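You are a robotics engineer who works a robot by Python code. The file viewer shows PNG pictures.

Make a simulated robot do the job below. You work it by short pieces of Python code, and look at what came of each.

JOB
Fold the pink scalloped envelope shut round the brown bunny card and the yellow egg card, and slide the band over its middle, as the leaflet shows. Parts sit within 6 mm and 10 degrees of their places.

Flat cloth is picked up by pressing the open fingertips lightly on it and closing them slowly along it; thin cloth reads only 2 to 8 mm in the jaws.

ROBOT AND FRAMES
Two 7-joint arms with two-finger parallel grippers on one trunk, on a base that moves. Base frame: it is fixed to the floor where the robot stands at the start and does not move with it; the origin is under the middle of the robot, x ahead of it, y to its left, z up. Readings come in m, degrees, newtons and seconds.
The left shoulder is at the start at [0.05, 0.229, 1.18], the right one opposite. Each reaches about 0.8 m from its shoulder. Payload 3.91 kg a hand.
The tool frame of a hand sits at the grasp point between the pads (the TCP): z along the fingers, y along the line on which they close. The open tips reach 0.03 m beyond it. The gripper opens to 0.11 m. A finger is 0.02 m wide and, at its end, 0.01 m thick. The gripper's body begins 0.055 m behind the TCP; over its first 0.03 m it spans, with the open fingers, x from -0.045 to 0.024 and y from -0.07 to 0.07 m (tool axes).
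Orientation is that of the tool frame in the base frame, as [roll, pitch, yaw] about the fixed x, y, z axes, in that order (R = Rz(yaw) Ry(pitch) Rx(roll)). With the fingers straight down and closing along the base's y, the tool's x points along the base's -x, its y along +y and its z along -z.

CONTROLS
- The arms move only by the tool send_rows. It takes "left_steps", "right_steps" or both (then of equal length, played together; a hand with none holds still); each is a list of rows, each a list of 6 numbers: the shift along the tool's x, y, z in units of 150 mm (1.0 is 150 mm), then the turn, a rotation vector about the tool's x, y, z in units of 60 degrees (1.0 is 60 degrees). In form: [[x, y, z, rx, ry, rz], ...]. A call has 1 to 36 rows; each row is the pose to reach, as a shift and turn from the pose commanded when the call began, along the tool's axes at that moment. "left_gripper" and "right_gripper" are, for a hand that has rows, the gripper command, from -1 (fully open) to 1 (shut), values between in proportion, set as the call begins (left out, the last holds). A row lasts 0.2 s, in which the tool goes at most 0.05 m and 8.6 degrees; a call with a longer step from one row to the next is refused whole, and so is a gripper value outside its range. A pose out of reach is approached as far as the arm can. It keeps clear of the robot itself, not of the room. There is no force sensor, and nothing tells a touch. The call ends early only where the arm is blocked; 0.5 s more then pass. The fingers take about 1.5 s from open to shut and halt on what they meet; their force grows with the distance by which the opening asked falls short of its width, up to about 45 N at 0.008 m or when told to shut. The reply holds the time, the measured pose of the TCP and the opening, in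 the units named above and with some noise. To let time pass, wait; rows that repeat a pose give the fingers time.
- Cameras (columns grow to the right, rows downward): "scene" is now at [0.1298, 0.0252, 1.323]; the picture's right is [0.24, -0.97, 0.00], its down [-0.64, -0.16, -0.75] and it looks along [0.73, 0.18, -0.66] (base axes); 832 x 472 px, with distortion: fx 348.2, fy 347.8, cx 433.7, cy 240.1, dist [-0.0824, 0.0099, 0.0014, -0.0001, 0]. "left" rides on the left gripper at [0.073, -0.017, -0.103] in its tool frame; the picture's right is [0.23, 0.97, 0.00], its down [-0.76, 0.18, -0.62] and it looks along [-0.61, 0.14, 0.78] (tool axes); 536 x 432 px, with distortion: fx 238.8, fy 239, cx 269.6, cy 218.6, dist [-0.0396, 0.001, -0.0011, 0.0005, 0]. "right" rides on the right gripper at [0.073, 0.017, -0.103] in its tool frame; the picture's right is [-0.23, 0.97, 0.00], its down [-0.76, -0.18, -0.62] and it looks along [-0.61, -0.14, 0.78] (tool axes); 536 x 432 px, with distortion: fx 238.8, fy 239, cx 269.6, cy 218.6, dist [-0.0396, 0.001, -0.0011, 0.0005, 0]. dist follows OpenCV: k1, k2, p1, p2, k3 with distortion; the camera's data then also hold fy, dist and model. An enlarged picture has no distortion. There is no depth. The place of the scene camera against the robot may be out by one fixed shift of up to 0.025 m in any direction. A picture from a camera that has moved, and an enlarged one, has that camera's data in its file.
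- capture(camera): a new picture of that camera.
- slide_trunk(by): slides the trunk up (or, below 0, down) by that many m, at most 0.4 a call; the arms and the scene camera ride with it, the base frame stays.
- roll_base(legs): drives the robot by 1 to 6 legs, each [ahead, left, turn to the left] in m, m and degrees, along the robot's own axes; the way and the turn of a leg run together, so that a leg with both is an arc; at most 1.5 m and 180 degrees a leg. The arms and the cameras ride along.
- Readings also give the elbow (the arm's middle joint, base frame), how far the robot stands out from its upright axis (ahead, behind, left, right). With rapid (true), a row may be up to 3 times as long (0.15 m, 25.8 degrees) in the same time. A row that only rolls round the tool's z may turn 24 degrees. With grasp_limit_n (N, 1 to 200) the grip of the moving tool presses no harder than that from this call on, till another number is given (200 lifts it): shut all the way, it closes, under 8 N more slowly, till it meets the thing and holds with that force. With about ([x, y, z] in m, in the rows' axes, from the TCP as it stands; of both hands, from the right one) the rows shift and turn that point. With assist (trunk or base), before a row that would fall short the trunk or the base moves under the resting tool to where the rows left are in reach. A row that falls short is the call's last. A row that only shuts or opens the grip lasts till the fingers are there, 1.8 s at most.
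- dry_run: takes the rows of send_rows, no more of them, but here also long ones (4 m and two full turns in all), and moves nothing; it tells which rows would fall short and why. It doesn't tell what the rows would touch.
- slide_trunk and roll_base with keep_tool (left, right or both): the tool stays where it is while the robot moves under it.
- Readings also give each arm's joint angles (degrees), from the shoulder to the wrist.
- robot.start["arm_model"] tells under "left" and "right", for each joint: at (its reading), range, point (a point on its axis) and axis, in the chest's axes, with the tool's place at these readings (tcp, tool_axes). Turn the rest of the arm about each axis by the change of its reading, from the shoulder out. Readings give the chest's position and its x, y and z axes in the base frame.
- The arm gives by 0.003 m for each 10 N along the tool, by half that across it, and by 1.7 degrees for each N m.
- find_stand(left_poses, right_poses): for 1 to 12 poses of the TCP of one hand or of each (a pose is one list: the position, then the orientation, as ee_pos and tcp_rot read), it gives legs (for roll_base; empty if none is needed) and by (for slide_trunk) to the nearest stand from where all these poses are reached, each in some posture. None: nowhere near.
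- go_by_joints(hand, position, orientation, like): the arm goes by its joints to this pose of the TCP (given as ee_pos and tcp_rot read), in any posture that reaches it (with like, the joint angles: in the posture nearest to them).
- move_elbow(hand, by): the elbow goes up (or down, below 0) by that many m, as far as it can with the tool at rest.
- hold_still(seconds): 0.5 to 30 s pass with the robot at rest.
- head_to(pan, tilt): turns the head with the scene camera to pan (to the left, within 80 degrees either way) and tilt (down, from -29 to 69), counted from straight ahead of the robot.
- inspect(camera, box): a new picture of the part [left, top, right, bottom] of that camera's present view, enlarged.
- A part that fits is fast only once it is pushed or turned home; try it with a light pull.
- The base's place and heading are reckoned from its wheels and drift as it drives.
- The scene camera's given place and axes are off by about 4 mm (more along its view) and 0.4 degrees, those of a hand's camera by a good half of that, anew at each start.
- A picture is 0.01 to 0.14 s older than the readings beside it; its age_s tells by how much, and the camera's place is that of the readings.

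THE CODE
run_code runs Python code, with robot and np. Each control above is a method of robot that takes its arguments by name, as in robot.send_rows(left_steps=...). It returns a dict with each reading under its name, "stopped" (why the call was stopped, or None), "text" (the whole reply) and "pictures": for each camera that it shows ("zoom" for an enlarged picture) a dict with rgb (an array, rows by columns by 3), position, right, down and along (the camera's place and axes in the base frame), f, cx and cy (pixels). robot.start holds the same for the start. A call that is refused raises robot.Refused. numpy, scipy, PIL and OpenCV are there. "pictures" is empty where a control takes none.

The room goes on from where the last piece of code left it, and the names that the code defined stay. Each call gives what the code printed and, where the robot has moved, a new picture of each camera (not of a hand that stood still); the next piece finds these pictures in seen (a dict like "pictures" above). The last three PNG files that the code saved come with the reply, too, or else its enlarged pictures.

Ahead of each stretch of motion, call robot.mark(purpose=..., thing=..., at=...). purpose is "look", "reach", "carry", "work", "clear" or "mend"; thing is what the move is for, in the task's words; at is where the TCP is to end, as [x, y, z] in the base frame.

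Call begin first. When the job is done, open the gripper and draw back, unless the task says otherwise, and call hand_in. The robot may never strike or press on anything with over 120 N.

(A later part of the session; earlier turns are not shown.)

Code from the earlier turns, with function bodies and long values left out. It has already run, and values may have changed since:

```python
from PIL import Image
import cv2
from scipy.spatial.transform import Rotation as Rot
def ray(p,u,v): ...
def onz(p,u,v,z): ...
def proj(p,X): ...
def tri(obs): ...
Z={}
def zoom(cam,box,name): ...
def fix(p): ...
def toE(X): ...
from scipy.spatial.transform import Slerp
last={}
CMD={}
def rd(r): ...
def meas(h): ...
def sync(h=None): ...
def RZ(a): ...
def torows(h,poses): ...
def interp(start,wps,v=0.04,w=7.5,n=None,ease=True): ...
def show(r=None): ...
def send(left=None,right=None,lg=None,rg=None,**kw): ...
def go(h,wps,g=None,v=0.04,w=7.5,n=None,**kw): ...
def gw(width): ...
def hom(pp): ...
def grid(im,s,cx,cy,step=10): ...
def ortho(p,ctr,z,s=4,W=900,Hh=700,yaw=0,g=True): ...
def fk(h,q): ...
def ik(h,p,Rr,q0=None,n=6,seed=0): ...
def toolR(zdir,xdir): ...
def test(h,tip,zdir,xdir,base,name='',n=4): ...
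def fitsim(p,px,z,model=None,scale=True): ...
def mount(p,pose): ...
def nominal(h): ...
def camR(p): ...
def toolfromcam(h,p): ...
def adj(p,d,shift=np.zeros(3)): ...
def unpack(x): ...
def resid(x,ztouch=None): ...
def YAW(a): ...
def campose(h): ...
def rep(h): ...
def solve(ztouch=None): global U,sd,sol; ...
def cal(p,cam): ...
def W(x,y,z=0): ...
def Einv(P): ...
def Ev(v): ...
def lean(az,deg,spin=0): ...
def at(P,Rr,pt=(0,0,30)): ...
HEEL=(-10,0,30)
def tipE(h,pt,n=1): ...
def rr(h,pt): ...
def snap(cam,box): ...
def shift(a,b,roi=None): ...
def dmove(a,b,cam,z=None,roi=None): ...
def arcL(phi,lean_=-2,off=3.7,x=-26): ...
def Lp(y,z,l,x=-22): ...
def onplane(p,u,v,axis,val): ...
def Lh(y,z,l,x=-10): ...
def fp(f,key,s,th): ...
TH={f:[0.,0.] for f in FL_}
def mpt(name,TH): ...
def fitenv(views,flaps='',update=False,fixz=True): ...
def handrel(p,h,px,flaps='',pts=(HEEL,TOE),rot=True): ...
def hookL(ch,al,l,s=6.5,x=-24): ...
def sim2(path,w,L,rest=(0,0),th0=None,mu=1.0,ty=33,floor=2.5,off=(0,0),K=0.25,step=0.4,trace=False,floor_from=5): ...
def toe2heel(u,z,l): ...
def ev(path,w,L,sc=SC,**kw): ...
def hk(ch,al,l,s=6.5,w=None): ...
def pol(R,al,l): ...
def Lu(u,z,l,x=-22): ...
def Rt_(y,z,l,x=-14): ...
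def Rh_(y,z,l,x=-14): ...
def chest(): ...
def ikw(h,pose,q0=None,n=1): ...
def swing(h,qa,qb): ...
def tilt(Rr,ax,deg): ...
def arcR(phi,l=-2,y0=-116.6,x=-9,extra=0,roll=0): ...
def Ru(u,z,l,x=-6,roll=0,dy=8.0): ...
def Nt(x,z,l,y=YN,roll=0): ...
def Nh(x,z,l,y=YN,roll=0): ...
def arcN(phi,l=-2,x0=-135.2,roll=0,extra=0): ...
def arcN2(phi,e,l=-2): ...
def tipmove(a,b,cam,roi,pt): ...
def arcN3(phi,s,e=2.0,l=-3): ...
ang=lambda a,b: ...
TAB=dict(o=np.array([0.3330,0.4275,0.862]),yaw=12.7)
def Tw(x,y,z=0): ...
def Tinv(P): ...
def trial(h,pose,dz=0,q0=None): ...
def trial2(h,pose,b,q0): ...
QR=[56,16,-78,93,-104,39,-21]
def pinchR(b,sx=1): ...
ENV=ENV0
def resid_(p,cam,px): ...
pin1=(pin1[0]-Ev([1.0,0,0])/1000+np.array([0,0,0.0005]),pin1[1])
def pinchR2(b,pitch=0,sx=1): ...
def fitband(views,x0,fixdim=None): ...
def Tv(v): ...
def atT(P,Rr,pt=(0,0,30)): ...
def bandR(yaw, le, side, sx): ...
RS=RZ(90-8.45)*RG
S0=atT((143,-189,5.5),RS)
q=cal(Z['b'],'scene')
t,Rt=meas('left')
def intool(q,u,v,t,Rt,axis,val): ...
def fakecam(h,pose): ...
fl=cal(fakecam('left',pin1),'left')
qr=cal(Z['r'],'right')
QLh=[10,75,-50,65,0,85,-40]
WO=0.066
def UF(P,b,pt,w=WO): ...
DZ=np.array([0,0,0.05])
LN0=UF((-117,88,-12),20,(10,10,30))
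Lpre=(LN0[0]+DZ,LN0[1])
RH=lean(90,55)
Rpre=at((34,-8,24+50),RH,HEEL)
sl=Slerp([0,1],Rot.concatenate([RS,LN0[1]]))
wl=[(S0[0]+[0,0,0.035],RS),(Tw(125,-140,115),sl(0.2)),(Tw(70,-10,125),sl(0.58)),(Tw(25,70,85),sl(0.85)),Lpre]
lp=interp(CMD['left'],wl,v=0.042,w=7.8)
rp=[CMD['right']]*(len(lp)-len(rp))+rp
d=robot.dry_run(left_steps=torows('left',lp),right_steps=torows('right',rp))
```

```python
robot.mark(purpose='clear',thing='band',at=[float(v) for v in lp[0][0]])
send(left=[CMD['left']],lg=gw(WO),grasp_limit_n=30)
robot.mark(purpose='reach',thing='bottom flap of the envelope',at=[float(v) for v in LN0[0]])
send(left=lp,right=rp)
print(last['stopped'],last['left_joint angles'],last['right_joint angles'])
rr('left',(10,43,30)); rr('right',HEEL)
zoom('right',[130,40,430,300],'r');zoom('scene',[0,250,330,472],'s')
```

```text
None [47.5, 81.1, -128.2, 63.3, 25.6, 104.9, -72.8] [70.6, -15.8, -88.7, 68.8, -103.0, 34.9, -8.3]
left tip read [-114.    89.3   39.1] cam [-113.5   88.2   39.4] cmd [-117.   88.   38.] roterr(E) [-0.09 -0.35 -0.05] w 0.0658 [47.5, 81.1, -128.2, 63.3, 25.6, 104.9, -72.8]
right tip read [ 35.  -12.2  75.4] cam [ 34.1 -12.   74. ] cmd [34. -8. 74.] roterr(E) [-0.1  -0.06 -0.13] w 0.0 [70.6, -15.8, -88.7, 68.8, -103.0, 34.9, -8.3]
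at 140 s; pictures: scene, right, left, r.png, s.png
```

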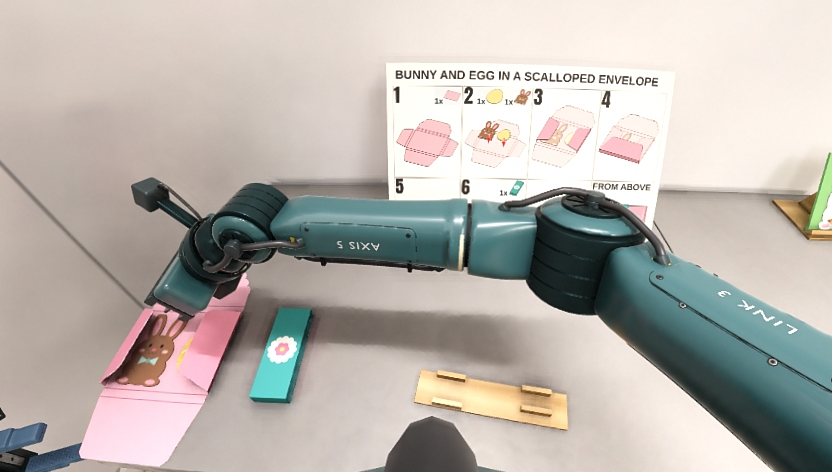

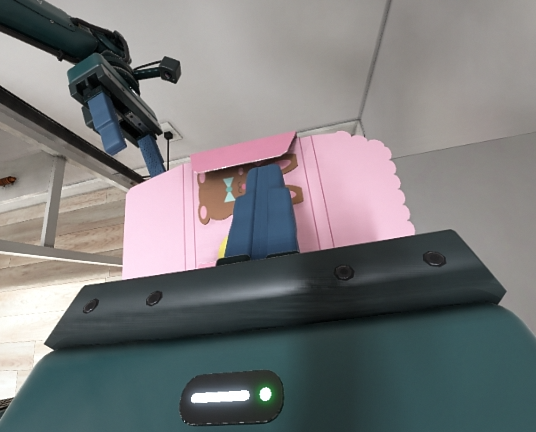

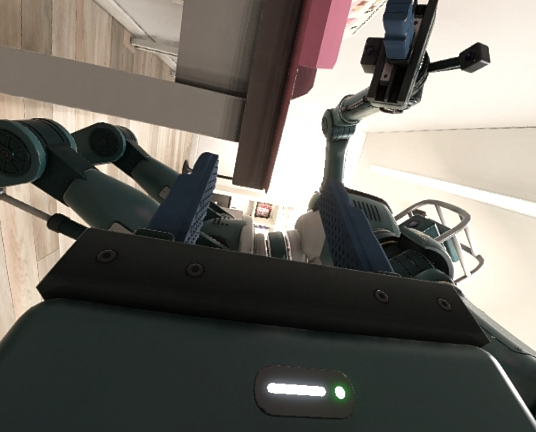

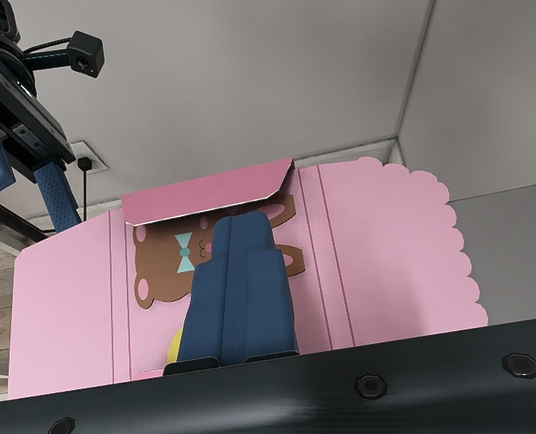

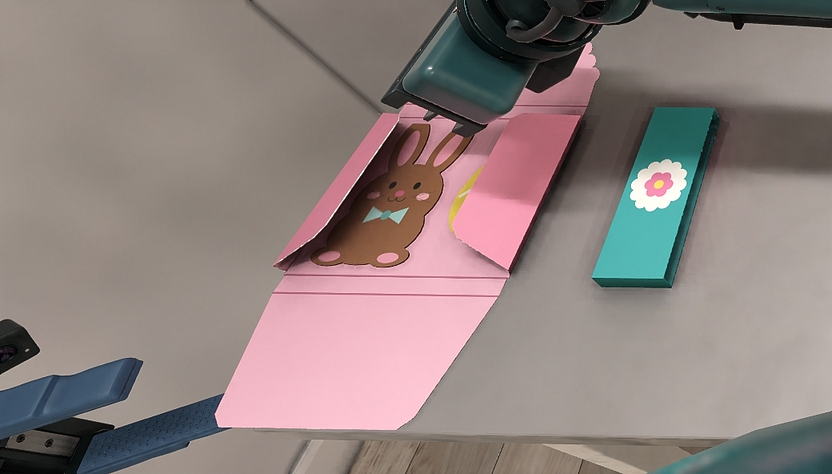

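```python
c0=np.array(last['chest position'])
r=rd(robot.slide_trunk(by=-0.05)); print(r['stopped'],np.array(last['chest position'])-c0)
for h in CMD: CMD[h]=(CMD[h][0]-DZ,CMD[h][1])
rr('left',(10,43,30)); rr('right',HEEL)
zoom('right',[70,60,500,330],'r');zoom('scene',[0,230,330,472],'s');zoom('left',[130,0,450,260],'a')
```

```text
None [-0.0002  0.0007 -0.0476]
left tip read [-114.2   89.1  -11. ] cam [-114.7   87.1   -9.6] cmd [-117.   88.  -12.] roterr(E) [-0.03 -0.22  0.05] w 0.0658 [45.6, 81.0, -126.1, 63.0, 25.3, 104.8, -72.6]
right tip read [ 34.5 -12.   25.6] cam [ 34.1 -11.   25.4] cmd [34. -8. 24.] roterr(E) [-0.1  -0.06 -0.23] w 0.0 [70.3, -15.8, -88.7, 68.7, -103.3, 34.8, -8.4]
at 141 s; pictures: scene, right, left, r.png, s.png, a.png
```

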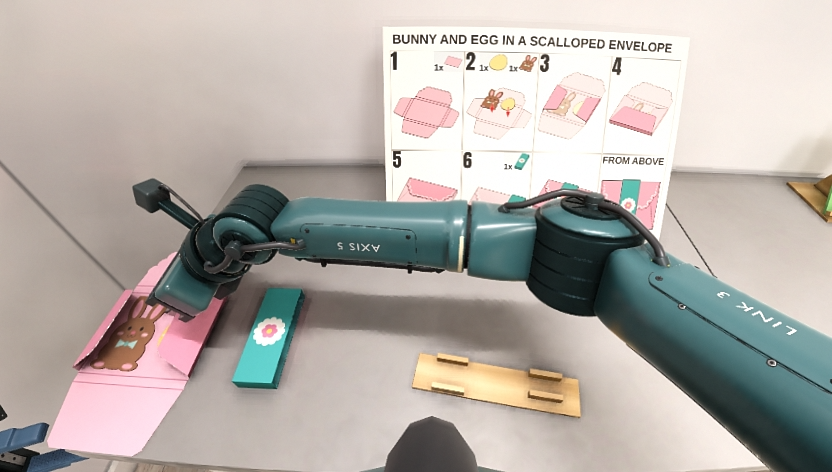

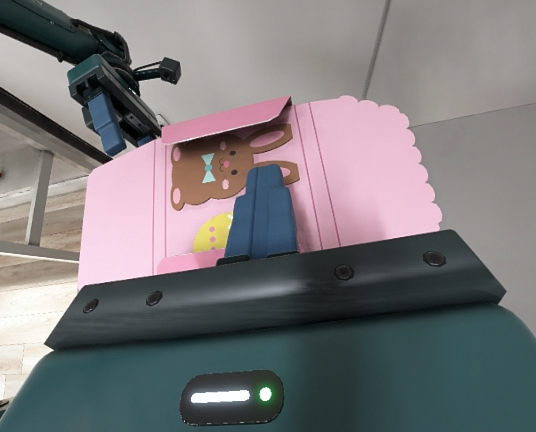

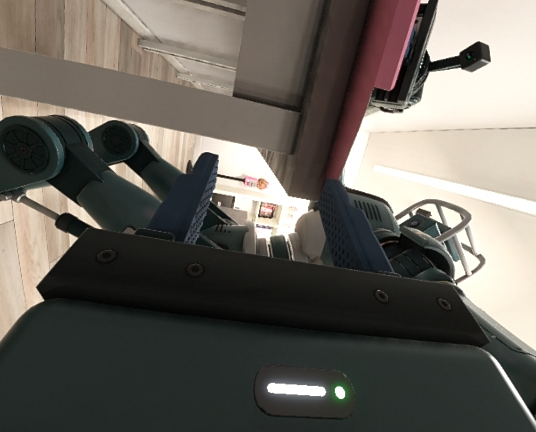

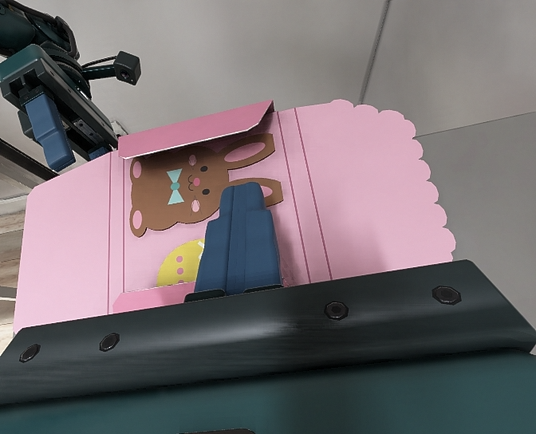

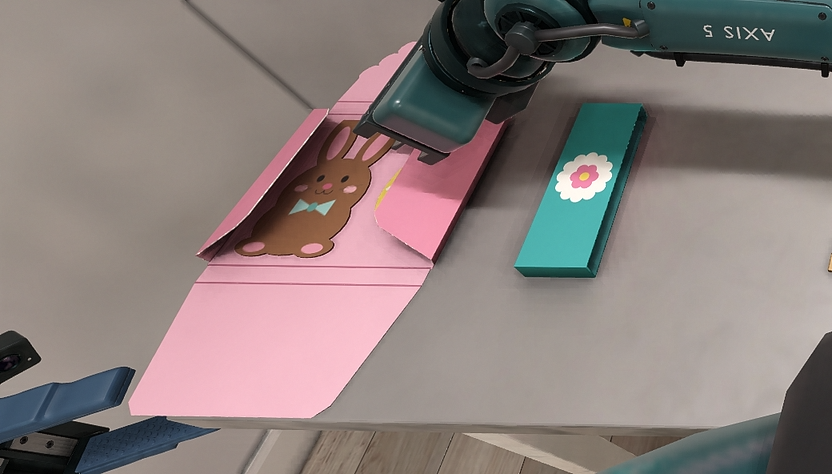

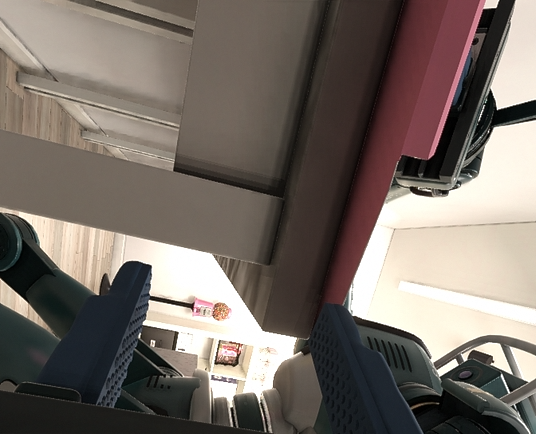

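```python
pxr={'No+':(110,152),'N0+':(34,188),'N1+':(27,196),'FL':(279,111),'Fo+':(295,108),'Lo-':(118,137),'Lo+':(272,100),'L1-':(125,158),'L1+':(247,128),'L0+':(260,121)}
pxs={'NL':(208,264),'No+':(196,282),'No-':(422,285),'NR':(431,268),'N0+':(129,405),'N1+':(131,415),'N1-':(312,417),'N0-':(330,407),'Fo+':(337,102)}
handrel(Z['r'],'right',pxr,'L')
x=fitenv([(Z['s'],'scene',pxs),(Z['r'],'right',pxr)],'L',update=False)
resid_(Z['s'],'scene',pxs); resid_(Z['r'],'right',pxr)
q=cal(Z['r'],'right')
print('scallop',[np.round(Einv(onz(q,*uv,0.862))[:2]).tolist() for uv in [(295,108),(330,103),(343,100),(354,106),(366,105),(380,112),(396,112),(404,119),(415,130),(423,150),(431,172),(439,197),(447,221),(456,246)]])
t,Rt=meas('left'); qs=cal(Z['s'],'scene')
im=Z['s']['rgb'].copy(); im2=Z['r']['rgb'].copy()
for pt in [(10,43,30),(-10,43,30),(10,33,30),(-10,33,30),(10,-33,30),(-10,-33,30)]:
    X=t+Rt.apply(np.array(pt)/1000)
    for I,qq in((im,qs),(im2,q)):
        u=proj(qq,X)[0]; cv2.circle(I,(int(round(u[0])),int(round(u[1]))),2,(255,0,0),-1)
Image.fromarray(np.hstack([cv2.resize(im[300:472,0:260],None,fx=3,fy=3,interpolation=cv2.INTER_CUBIC),cv2.resize(im2[50:222,0:170],None,fx=3,fy=3,interpolation=cv2.INTER_CUBIC)])).save('o.png')
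Image.fromarray(ortho(q,W(0,10),0.8645,3,560,900,ENV['yaw'])).save('o2.png')
```

```text
env off [ 2.45  1.23 -0.43 -0.02  0.13 -0.04] rms 1.47 {'L': array([82.4, 67.2])} tool pts [[31.6, -12.2, 25.9], [31.6, -0.6, 42.2]]
shift [ 0.83  0.75 -0.04] cams [ 1.5  0.7 -0.  -1.5 -0.7  0.3] rms 1.59 {'L': array([82.6, 67.1])} sd [2.  2.2]
scene NL [-59.2  73.9   0. ] [-0.3  1.1  0. ]
scene No+ [-70.9  73.1   0. ] [-0.1  0.5 -0. ]
scene No- [-70.9 -73.1   0. ] [-0.3 -0.   0. ]
scene NR [-59.2 -73.9   0. ] [-1.3  0.7  0. ]
scene N0+ [-136.6   57.3    0. ] [-1.6 -0.3  0. ]
scene N1+ [-142.3   50.9    0. ] [-0.5  0.8  0. ]
scene N1- [-142.3  -50.9    0. ] [-0.4  0.8  0. ]
scene N0- [-136.6  -57.3    0. ] [-1.3  0.2  0. ]
scene Fo+ [72.4 73.3  0. ] [-1.3  0.3  0. ]
right No+ [-70.9  73.1   0. ] [2.3 1.4 0. ]
right N0+ [-136.6   57.3    0. ] [2.6 0.9 0. ]
right N1+ [-142.3   50.9    0. ] [2.6 1.5 0. ]
right FL [59.2 73.9  0. ] [3.9 0.7 0. ]
right Fo+ [72.4 73.3  0. ] [2.  0.5 0. ]
right Lo- [-57.7  75.9  10.6] [ 2.9  0.6 -0. ]
right Lo+ [57.7 75.9 10.6] [ 1.6 -0.5 -0. ]
right L1- [-39.4  39.9  30.3] [2.6 1.3 0. ]
right L1+ [39.4 39.9 30.3] [1.6 2.  0. ]
right L0+ [46.  44.6 27.7] [ 3.1  2.1 -0. ]
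scallop [[74.0, 74.0], [98.0, 71.0], [107.0, 71.0], [113.0, 64.0], [120.0, 63.0], [127.0, 55.0], [137.0, 52.0], [140.0, 46.0], [144.0, 36.0], [144.0, 21.0], [144.0, 5.0], [143.0, -11.0], [143.0, -26.0], [143.0, -41.0]]
at 141 s; pictures: o.png, o2.png
```

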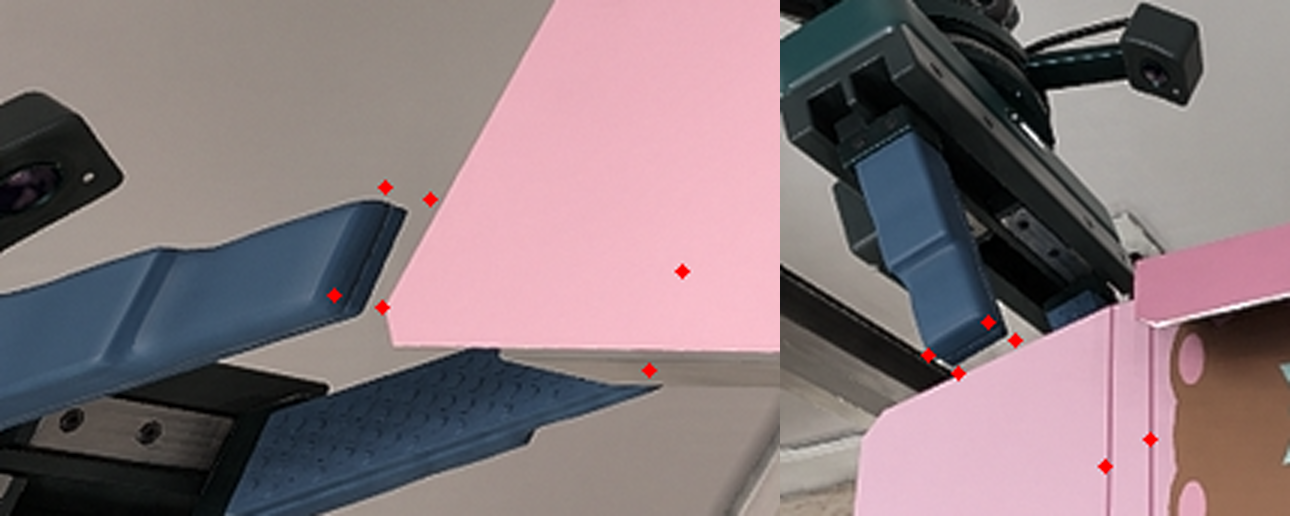

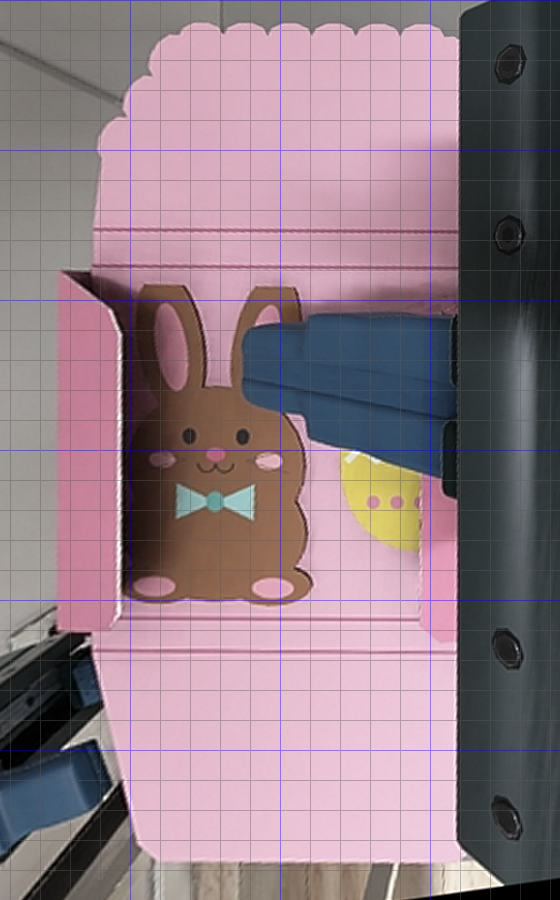

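```python
qs=cal(Z['s'],'scene'); qr=cal(Z['r'],'right')
qs['position']=qs['position']+Ev([0.8,-0.5,0])/1000; qr['position']=qr['position']+Ev([-2.45,-1.2,0.4])/1000
for a,b,pt in [((135.7,370),(75.3,160.7),(10,33,30)),((120.7,405),(55,171.7),(-10,33,30))]:
    X,e=tri([(qs,*a),(qr,*b)]); print(np.round(Einv(X),1),np.round(np.array(e)*1000,1),'cmd',np.round(Einv(CMD['left'][0]+CMD['left'][1].apply(np.array(pt)/1000)),1))
ql=cal(Z['a'],'left')
# left picture: envelope features seen from below
for nm,uv,ax,val in [('Lo-',(404,155),1,75.9),('L0-',(430,159),1,44.6),('NL',(388,178),1,73.9),('tablecorner',(310,338),1,30.2),('tableedge',(405,5),1,30.2)]:
    print(nm,np.round(onplane(ql,*uv,ax,val),1))
t,Rt=toolfromcam('left',Z['a'])
for uv in [(151,266),(324,304),(308,345)]: print(np.round(intool(ql,*uv,t,Rt,2,30),1), np.round(intool(ql,*uv,t,Rt,2,27),1))
zoom('left',[280,40,420,220],'a2')
```

```text
[-116.3   87.7  -17.3] [0.4 0.4] cmd [-117.   88.  -22.]
[-134.6   80.3  -16.5] [0.9 0.9] cmd [-135.8   81.2  -22. ]
Lo- [-55.9  75.9  -0.4]
L0- [-45.6  44.6  26.4]
NL [-64.4  73.9  -3. ]
tablecorner [-141.2   30.2   -0.9]
tableedge [13.1 30.2 -0.3]
[  9.4 -34.1  30. ] [ 10.8 -33.8  27. ]
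[ 8.8 33.9 30. ] [10.2 32.7 27. ]
[-11.3  34.6  30. ] [-9.4 33.4 27. ]
at 141 s; pictures: a2.png
```

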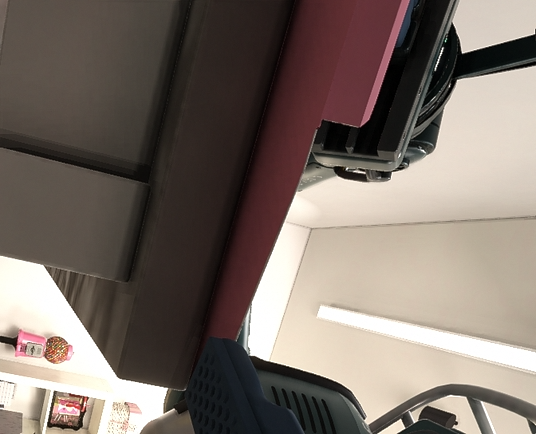

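```python
RH=lean(90,60)
OL=np.array([2.0,0,2.4])   # left actual - commanded
P1=(10,10,28.5); P2=(10,0,28.5)
def UN(x,z,pt,y=44.5,b=20,w=WO): return UF(np.array([x,y,z])-OL,b,pt,w)
hold=at((39.5,-7.3,-6),RH,HEEL)
robot.mark(purpose='reach',thing='bottom flap of the envelope',at=[float(v) for v in UN(-117,-10,P1)[0]])
rp=[at((37,-10,17),lean(90,58),HEEL),at((39.5,-8.5,8),RH,HEEL),at((39.5,-7.3,1),RH,HEEL),at((39.5,-7.3,-3.5),RH,HEEL),hold]
lp=[UN(-116,-12,P1,78),UN(-117,-13,P1,62),UN(-117,-12,P1,49),UN(-117,-9,P1),UN(-117,-6,P1)]
send(left=lp,right=rp)
rr('right',HEEL); zoom('right',[70,60,500,330],'r0')
robot.mark(purpose='work',thing='bottom flap of the envelope',at=[float(v) for v in UN(-20,38.5,P2)[0]])
arc=lambda a,R: (-59.2-R*np.cos(np.radians(a)),R*np.sin(np.radians(a)))
send(left=[UN(*arc(a,R),P1) for a,R in [(2,58),(12,58),(23,58),(34,58.5),(45,59)]])
rr('left',(10,43,28.5)); rr('right',HEEL)
zoom('right',[70,60,500,330],'r');zoom('scene',[0,230,330,472],'s')
```

```text
right tip read [ 39.8 -10.9  -1.3] cam [ 39.3 -10.5  -0.1] cmd [39.5 -7.3 -6. ] roterr(E) [ 0.3  -0.05 -0.13] w 0.0 [64.2, -14.4, -89.0, 66.5, -101.0, 27.6, -17.3]
left tip read [-102.4   46.4   40.9] cam [-102.3   45.4   41. ] cmd [-102.9   44.5   39.3] roterr(E) [ 0.07 -0.19 -0.05] w 0.0659 [51.8, 94.2, -117.7, 84.4, 15.7, 91.2, -64.7]
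right tip read [ 39.6 -10.7  -1.3] cam [ 39.4 -10.4  -0.1] cmd [39.5 -7.3 -6. ] roterr(E) [0.5  0.   0.15] w 0.0 [64.1, -14.4, -88.9, 66.5, -101.0, 27.6, -17.3]
at 144 s; pictures: scene, right, left, r0.png, r.png, s.png
```

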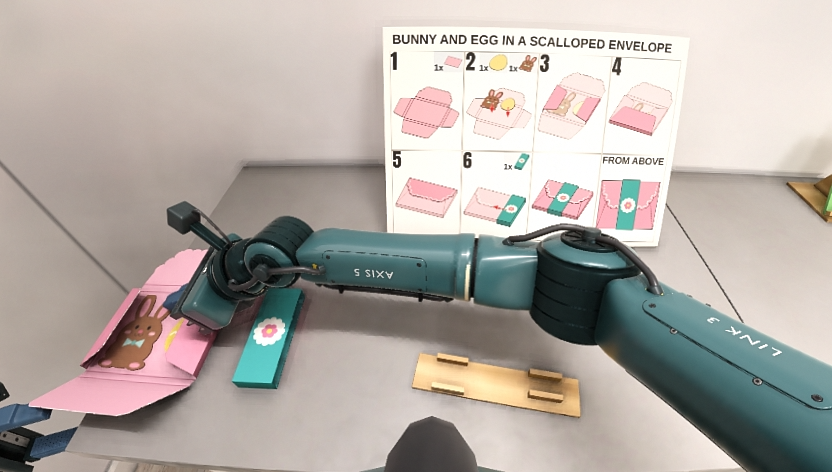

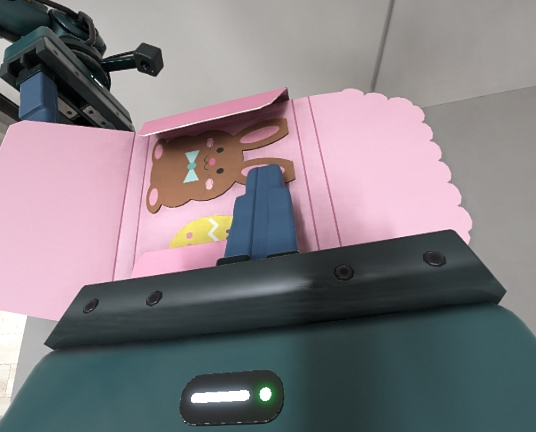

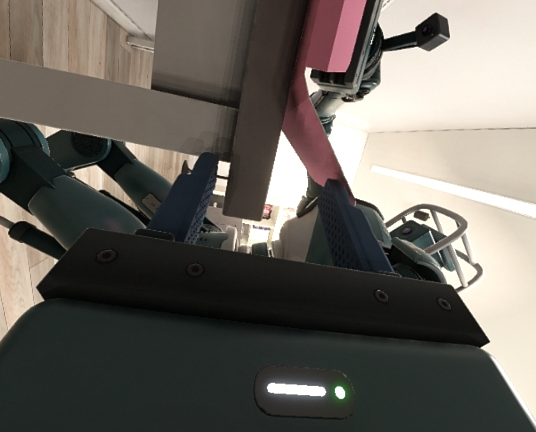

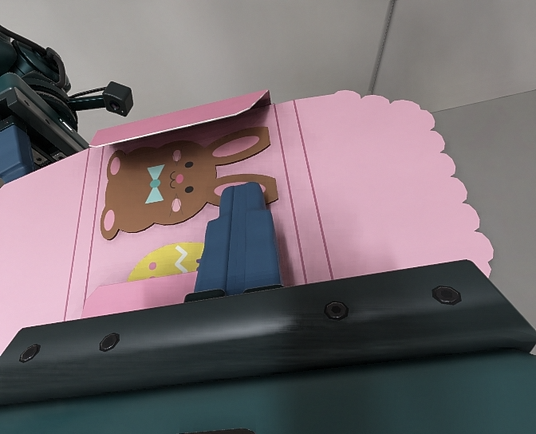

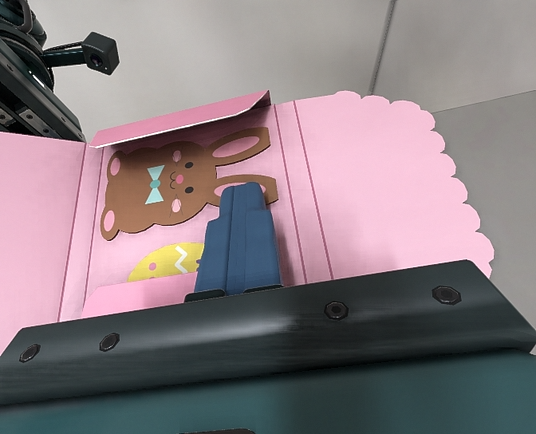

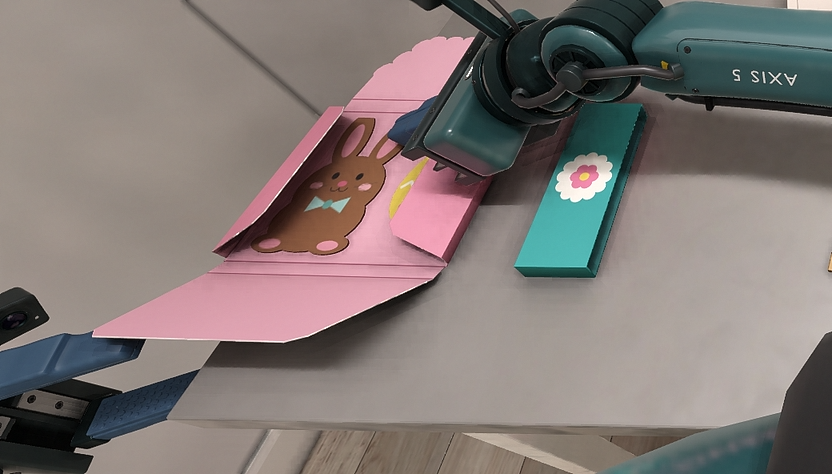

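```python
TH['N']=[35,20]; TH['L']=[80,70]
pxr={'NL':(100,148),'No+':(85,141),'FL':(276,103),'Fo+':(294,99),'Lo-':(95,132),'Lo+':(268,90),'L1-':(103,146),'L1+':(244,110)}
pxs={'NL':(225,261),'No+':(208,272),'No-':(435,279),'NR':(445,266),'N0+':(94,334),'N1-':(285,342),'N0-':(308,337),'Fo+':(352,99),'Lo-':(213,250)}
handrel(Z['r'],'right',pxr,'LN',pts=[(-10,0,28.5)])
x=fitenv([(Z['s'],'scene',pxs),(Z['r'],'right',pxr)],'LN',update=True)
resid_(Z['s'],'scene',pxs); resid_(Z['r'],'right',pxr)
print(Tinv(ENV['o']), ENV['yaw']-TAB['yaw'])
rr('left',(10,43,28.5))
Image.fromarray(np.hstack([ortho(cal(Z['r'],'right'),W(0,0),0.8645,4,700,700,ENV['yaw']),ortho(cal(Z['s'],'scene'),W(0,0),0.8645,4,700,700,ENV['yaw'])])).save('o2.png')
```

```text
env off [  9.07 -13.58   4.09   0.05   1.28   2.61] rms 2.75 {'L': array([ 30.7, 120.2]), 'N': array([74.8, 20. ])} tool pts [[30.4, 0.5, -2.7]]
shift [ 3.3  -9.47 -0.46] cams [ 2.1  0.4 -0.2 -2.1 -0.4 -2.1] rms 3.72 {'L': array([82. , 69.4]), 'N': array([30.8, 12.8])} sd [1.4 1.6 1.2 1.3]
scene NL [-59.2  73.9   0. ] [-2.3  0.4 -0. ]
scene No+ [-69.3  73.1   6. ] [-1.6  0.1  0. ]
scene No- [-69.3 -73.1   6. ] [-3.1 -1.9  0. ]
scene NR [-59.2 -73.9   0. ] [-2.7  1.1  0. ]
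scene N0+ [-116.9   57.3   51.2] [-2.7 -0.1 -0. ]
scene N1- [-121.   -50.9   55.2] [-1.4  1.1 -0. ]
scene N0- [-116.9  -57.3   51.2] [-2.   0.6 -0. ]
scene Fo+ [72.4 73.3  0. ] [-2.1  0.1  0. ]
scene Lo- [-57.7  75.4  10.7] [-0.9  0.5 -0. ]
right NL [-59.2  73.9   0. ] [-3.1  0.   0. ]
right No+ [-69.3  73.1   6. ] [-0.3  3.8  0. ]
right FL [59.2 73.9  0. ] [3.1 2.8 0. ]
right Fo+ [72.4 73.3  0. ] [1.4 3.2 0. ]
right Lo- [-57.7  75.4  10.7] [-0.7  1.8 -0. ]
right Lo+ [57.7 75.4 10.7] [ 0.7  1.4 -0. ]
right L1- [-39.4  39.3  30.4] [4.6 2.3 0. ]
right L1+ [39.4 39.3 30.4] [4.6 4.  0. ]
[145.81   -39.6893   0.    ] -0.5175563945252097
left tip read [-106.1   55.    40.9] cam [-106.   54.   41.] cmd [-106.7   53.1   39.3] roterr(E) [ 0.07 -0.19 -0.05] w 0.0659 [51.8, 94.2, -117.7, 84.4, 15.7, 91.2, -64.7]
at 144 s; pictures: o2.png
```

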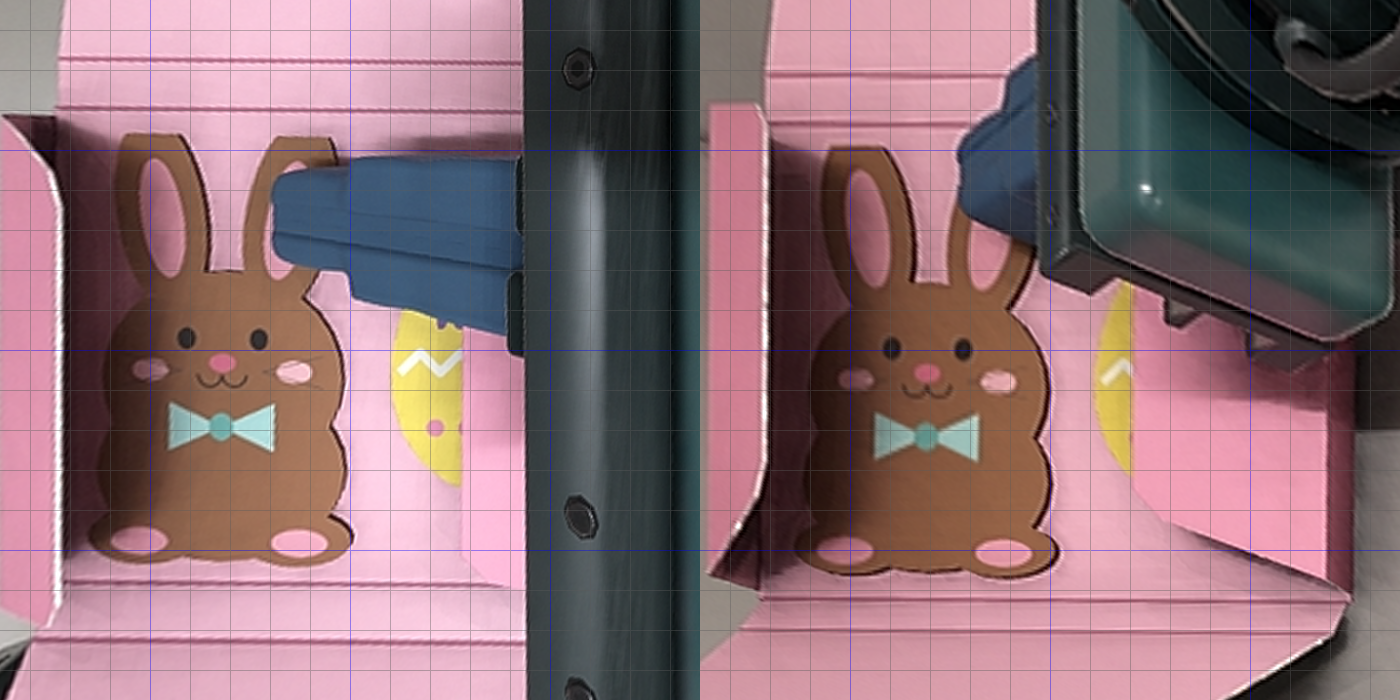

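```python
pxr.pop('NL'); pxr.pop('No+')
x=fitenv([(Z['s'],'scene',pxs),(Z['r'],'right',pxr)],'LN',update=True)
print(Tinv(ENV['o']), ENV['yaw']-TAB['yaw'])
OL=np.array([1.0,1.0,1.7])
Y=50.5
lp=[UN(*arc(a,R),P1,y) for a,R,y in [(56,59.5,52.5),(69,60.5,51),(82,62,Y)]]+[UN(-56,52.5,P2,Y),UN(-45,51,P2,Y),UN(-38,49,P2,Y)]
print([np.round(Tinv(a[0]+a[1].apply([-.01,-.033,.0285])),1).tolist() for a in lp])
send(left=lp)
rr('left',(10,33,28.5)); rr('right',HEEL)
zoom('right',[20,20,450,330],'r');zoom('scene',[0,230,330,472],'s');zoom('left',[200,20,420,260],'a')
```

```text
shift [ 0.12  1.51 -0.03] cams [ 1.8  1.7 -0.4 -1.8 -1.7 -0.1] rms 3.02 {'L': array([87. , 63.9]), 'N': array([27.7, 16.1])} sd [1.4 1.5 1.3 1.4]
[145.9456 -38.1827   0.    ] -0.5429510778381879
[[34.1, 7.5, -28.4], [45.7, 5.9, -21.2], [58.7, 5.3, -16.3], [70.6, 5.2, -15.2], [81.6, 5.1, -16.7], [88.6, 5.0, -18.7]]
left tip read [-37.4  49.3  48.9] cam [-37.2  49.2  49.9] cmd [-39.   49.5  47.3] roterr(E) [ 0.07 -0.19 -0.16] w 0.0662 [55.4, 90.7, -110.0, 82.0, 15.1, 87.6, -54.0]
right tip read [36.2 -2.5 -1.3] cam [35.9 -2.1 -0.1] cmd [36.1  1.  -6. ] roterr(E) [0.5  0.   0.15] w 0.0 [64.1, -14.4, -88.9, 66.5, -101.0, 27.6, -17.3]
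at 145 s; pictures: scene, left, r.png, s.png, a.png
```

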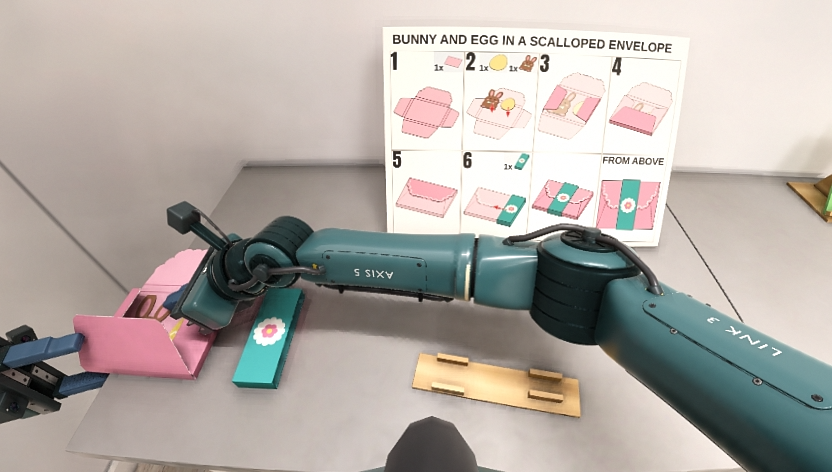

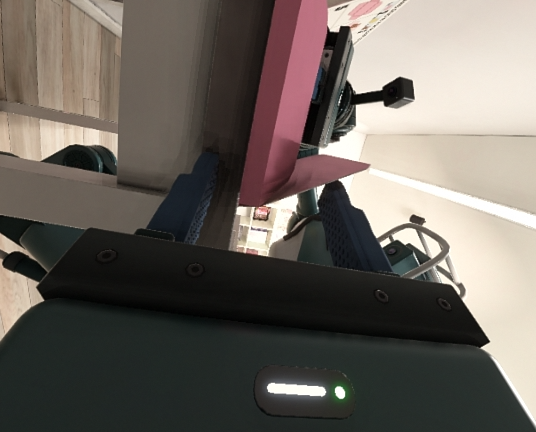

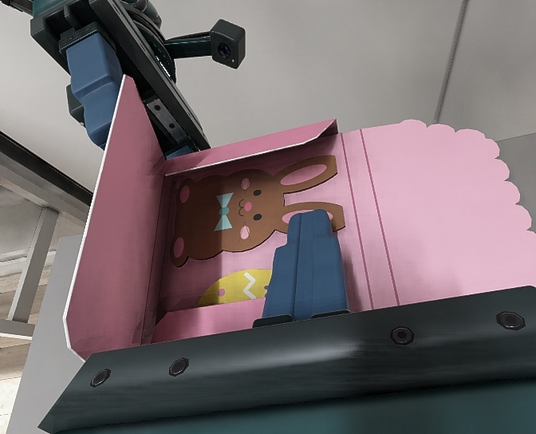

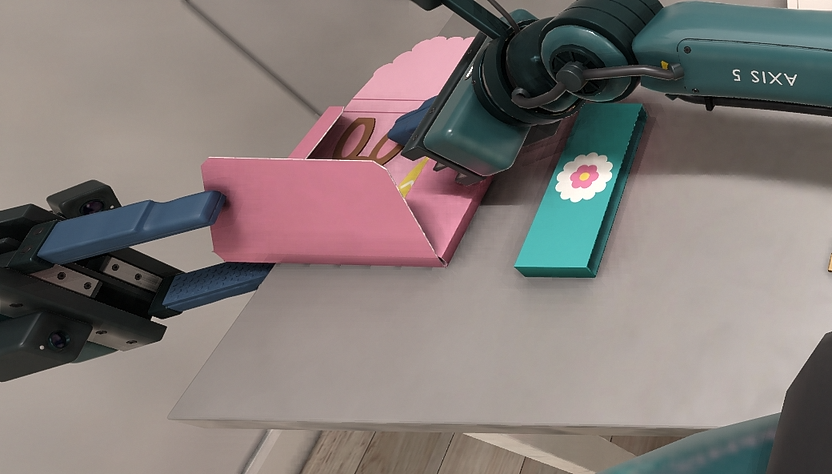

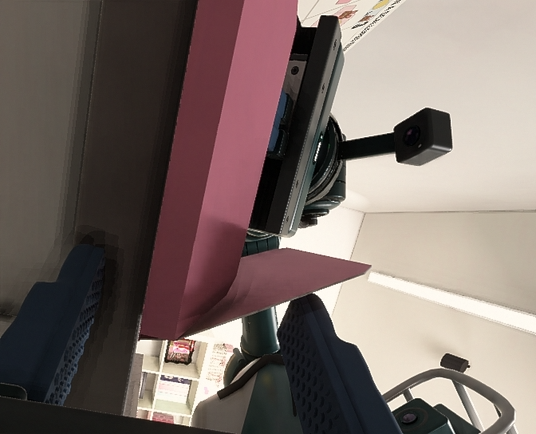

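```python
qs=cal(Z['s'],'scene'); qr=cal(Z['r'],'right'); ql=cal(Z['a'],'left')
qs['position']=qs['position']+Ev([1.8,1.7,-0.4])/1000; qr['position']=qr['position']+Ev([-1.8,-1.7,0])/1000
t,Rt=toolfromcam('right',Z['r']); t=t+Ev([-1.8,-1.7,0])/1000
for nm,obs in [('rail',[(qs,403,153),(qr,92,353)]),('N1-',[(qs,373,161),(qr,64,318)]),('N0-',[(qs,385,167),(qr,72,349)]),('N1+',[(qs,208,157),(qr,124,75),(ql,372,266)])]:
    X,e=tri(obs); print(nm,np.round(Einv(X),1),np.round(np.array(e)*1000,1),'tool',np.round(Rt.inv().apply(X-t)*1000,1))
for uv in [(92,353),(38,426),(530,287)]: print([np.round(intool(cal(Z['r'],'right'),*uv,*toolfromcam('right',Z['r']),2,zz),1) for zz in(-55,-50)])
for ps_ in (120,125,130,135,140,150):
    X=W(*fp('N','0',-1,[90,ps_-90])); print(ps_,np.round(Rt.inv().apply(X-t)*1000,1))
for uv,ey in [((141,337),73.9),((178,339),73.1),((367,275),57.3),((372,266),50.9)]: print(np.round(onplane(ql,*uv,1,ey),1))
```

```text
rail [-19.7 -63.5  72.5] [0.1 0.1] tool [ 23.8 -54.1 -57.5]
N1- [-27.7 -52.9  76.1] [0.9 0.9] tool [ 32.2 -62.  -50. ]
N0- [-29.1 -59.8  71.8] [1.9 1.9] tool [ 25.  -63.5 -53.8]
N1+ [-25.7  48.6  75.9] [1.6 1.3 2.4] tool [ 82.1 -59.4  38.4]
[array([ 21. , -58.1, -55. ]), array([ 15.6, -66.1, -50. ])]
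[array([ -14.4, -110.6,  -55. ]), array([ -23.6, -124.2,  -50. ])]
[array([ 20.4,  55.8, -55. ]), array([ 14.9,  59.9, -50. ])]
120 [ 23.5 -60.7 -50.1]
125 [ 20.8 -55.9 -48.6]
130 [ 17.7 -51.4 -46.9]
135 [ 14.4 -47.1 -45. ]
140 [ 10.7 -43.3 -43. ]
150 [  2.5 -36.7 -38.4]
[-57.2  73.9  -0.3]
[-56.   73.1  10.7]
[-26.6  57.3  70.3]
[-23.4  50.9  74.3]
at 145 s; pictures: none, as the robot has not moved
```

```python
OL=np.array([0.0,0.0,2.2]); Y=49.5
send(left=[UN(-29,45,P2,Y),UN(-19,38.8,P2,Y)])
send(left=[CMD['left']],lg=gw(0.024),grasp_limit_n=12)
rr('left',(0,0,28.5)); rr('right',HEEL)
zoom('right',[20,20,450,330],'r');zoom('scene',[20,250,250,420],'s');zoom('left',[200,20,420,260],'a')
```

```text
left tip read [-25.8  47.8   4.4] cam [-25.3  47.1   4.8] cmd [-28.4  46.1   3.6] roterr(E) [ 0.07 -0.19 -0.16] w 0.0246 [54.8, 86.3, -109.3, 77.3, 16.5, 88.0, -53.4]
right tip read [36.2 -2.6 -1.3] cam [35.8 -2.2 -0.1] cmd [36.1  1.  -6. ] roterr(E) [0.5  0.   0.15] w 0.0 [64.1, -14.4, -88.9, 66.5, -100.9, 27.6, -17.3]
at 149 s; pictures: scene, left, r.png, s.png, a.png
```

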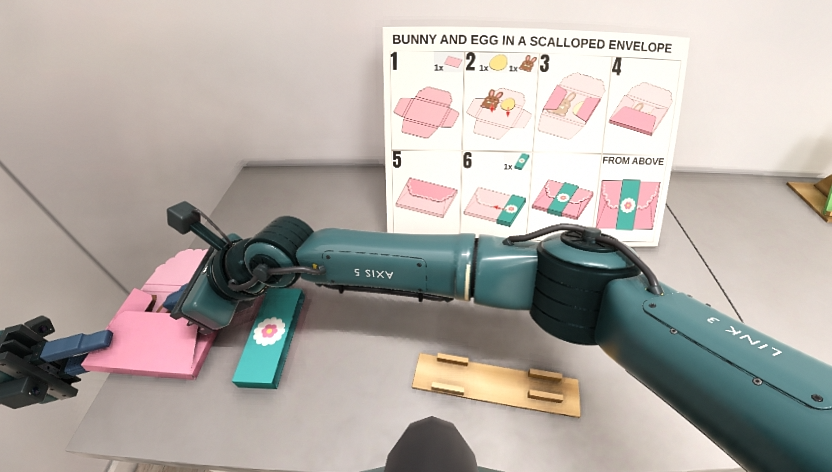

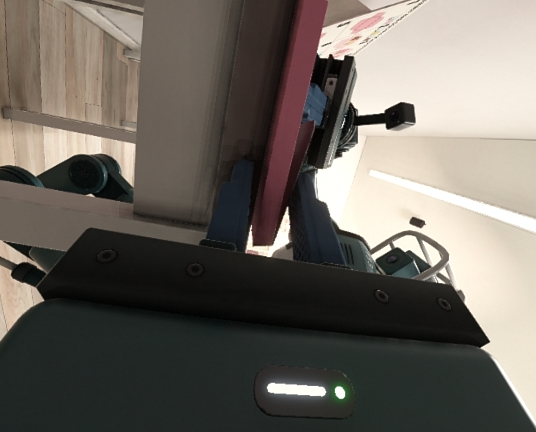

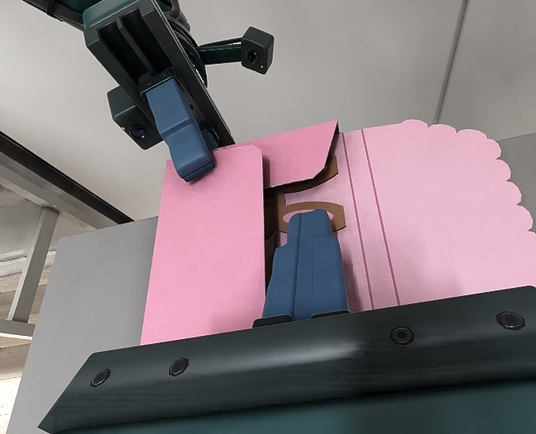

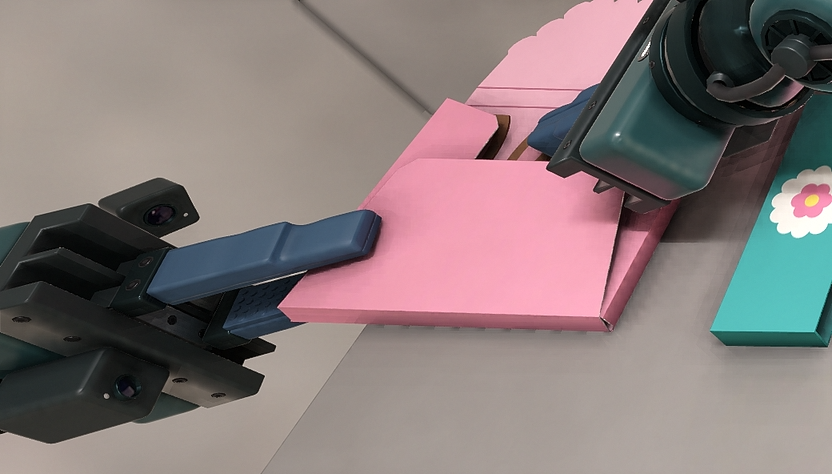

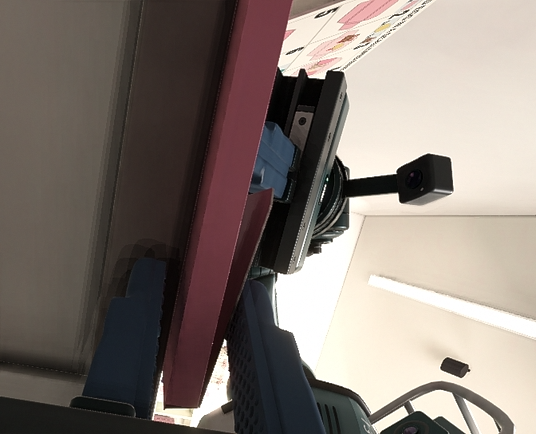

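```python
p=zoom('left',[225,150,325,255],'a2')
ql=cal(Z['a'],'left'); t,Rt=toolfromcam('left',Z['a'])
print('tcp cam',np.round(Einv(t),1),'cmd',np.round(Einv(CMD['left'][0]),1))
for uv,ey in [((163,405),73.9),((196,408),73.1),((239,0),73.9),((258,0),76),((273,189),50.9)]:
    X=onplane(ql,*uv,1,ey); print(np.round(X,1),'tool',np.round(Rt.inv().apply(W(*X)-t)*1000,1))
for uv in [(166,260),(250,281),(228,330)]: print('pad',np.round(intool(ql,*uv,t,Rt,2,28),1))
qs=cal(Z['s'],'scene'); qs['position']=qs['position']+Ev([1.8,1.7,-0.4])/1000
for uv,ey in [((292,322),73.9),((278,308),73.1),((610,332),-73.9),((600,317),-73.1),((415,159),50.9)]: print('scene',np.round(onplane(qs,*uv,1,ey),1),np.round(Einv(onz(qs,*uv,0.862)),1),np.round(Einv(onz(qs,*uv,0.862+0.0117)),1))
```

```text
tcp cam [-35.   73.9   4.8] cmd [-38.1  72.9   3.6]
[-57.1  73.9  -1.7] tool [-20.8  -6.5  -7.6]
[-56.7  73.1   9. ] tool [-20.6   4.3  -6.7]
[50.6 73.9 -3.5] tool [80.4 -8.5 29.2]
[50.8 76.   0.7] tool [81.3 -4.3 27.3]
[14.6 50.9 21.5] tool [38.8 16.6 38.5]
pad [ 11.5 -13.3  28. ]
pad [10.3 16.6 28. ]
pad [-11.2  14.8  28. ]
scene [-59.9  73.9   0.5] [-59.7  74.4   0. ] [-64.1  61.6  11.7]
scene [-57.9  73.1  11.4] [-53.5  86.    0. ] [-58.   72.7  11.7]
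scene [-61.6 -73.9   0.9] [-61.3 -73.2   0. ] [-65.6 -81.6  11.7]
scene [-58.8 -73.1  10.8] [-54.7 -65.1   0. ] [-59.2 -73.8  11.7]
scene [12.1 50.9 23.2] [25.8 76.5  0. ] [18.9 63.6 11.7]
at 149 s; pictures: a2.png
```

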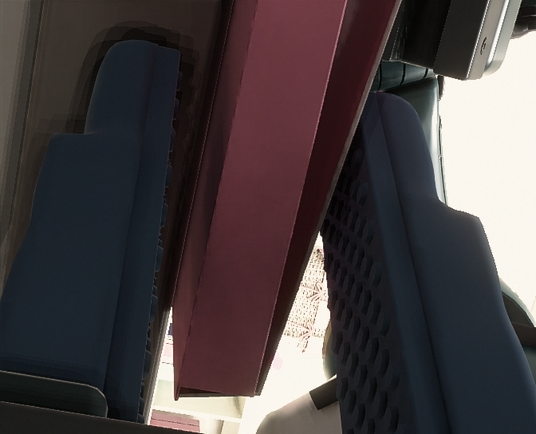

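```python
send(left=[CMD['left']],lg=gw(0.012),grasp_limit_n=10)
print('w',last['left_grip_width'])
zoom('left',[225,150,325,255],'a2')
ENVb=dict(ENV); L0=CMD['left']
r1=[at((36.5,0,6),RH,HEEL),at((34,-2,24),RH,HEEL)]
ENV['o']=W(0,7,0); L1=(L0[0]+Ev([0,7,0])/1000,L0[1])
holdN=at((-28,-9,8),RH,HEEL)
robot.mark(purpose='reach',thing='bottom flap of the envelope',at=[float(v) for v in holdN[0]])
r1+=[at((8,-9,28),RH,HEEL),at((-20,-9,25),RH,HEEL),at((-28,-9,17),RH,HEEL),at((-28,-9,11),RH,HEEL),holdN]
l1=[L0,L0,((L0[0]+L1[0])/2,L0[1]),L1]
send(left=l1,right=r1)
rr('left',(0,0,28.5)); rr('right',HEEL)
zoom('right',[70,20,520,330],'r');zoom('scene',[20,250,250,420],'s');zoom('left',[225,150,325,255],'a')
```

```text
w 0.0112
left tip read [-26.6  47.9   4.6] cam [-25.3  47.2   4.9] cmd [-28.4  46.1   3.6] roterr(E) [ 0.13 -0.06 -0.16] w 0.0124 [54.6, 86.0, -109.1, 75.5, 16.5, 89.4, -53.0]
right tip read [-30.3 -12.1  10.5] cam [-28.2 -12.6   9.2] cmd [-28.  -9.   8.] roterr(E) [0.1  0.05 0.04] w 0.0 [63.1, -12.6, -91.2, 81.1, -124.3, 30.9, 8.9]
at 152 s; pictures: scene, right, left, r.png, s.png, a.png
```

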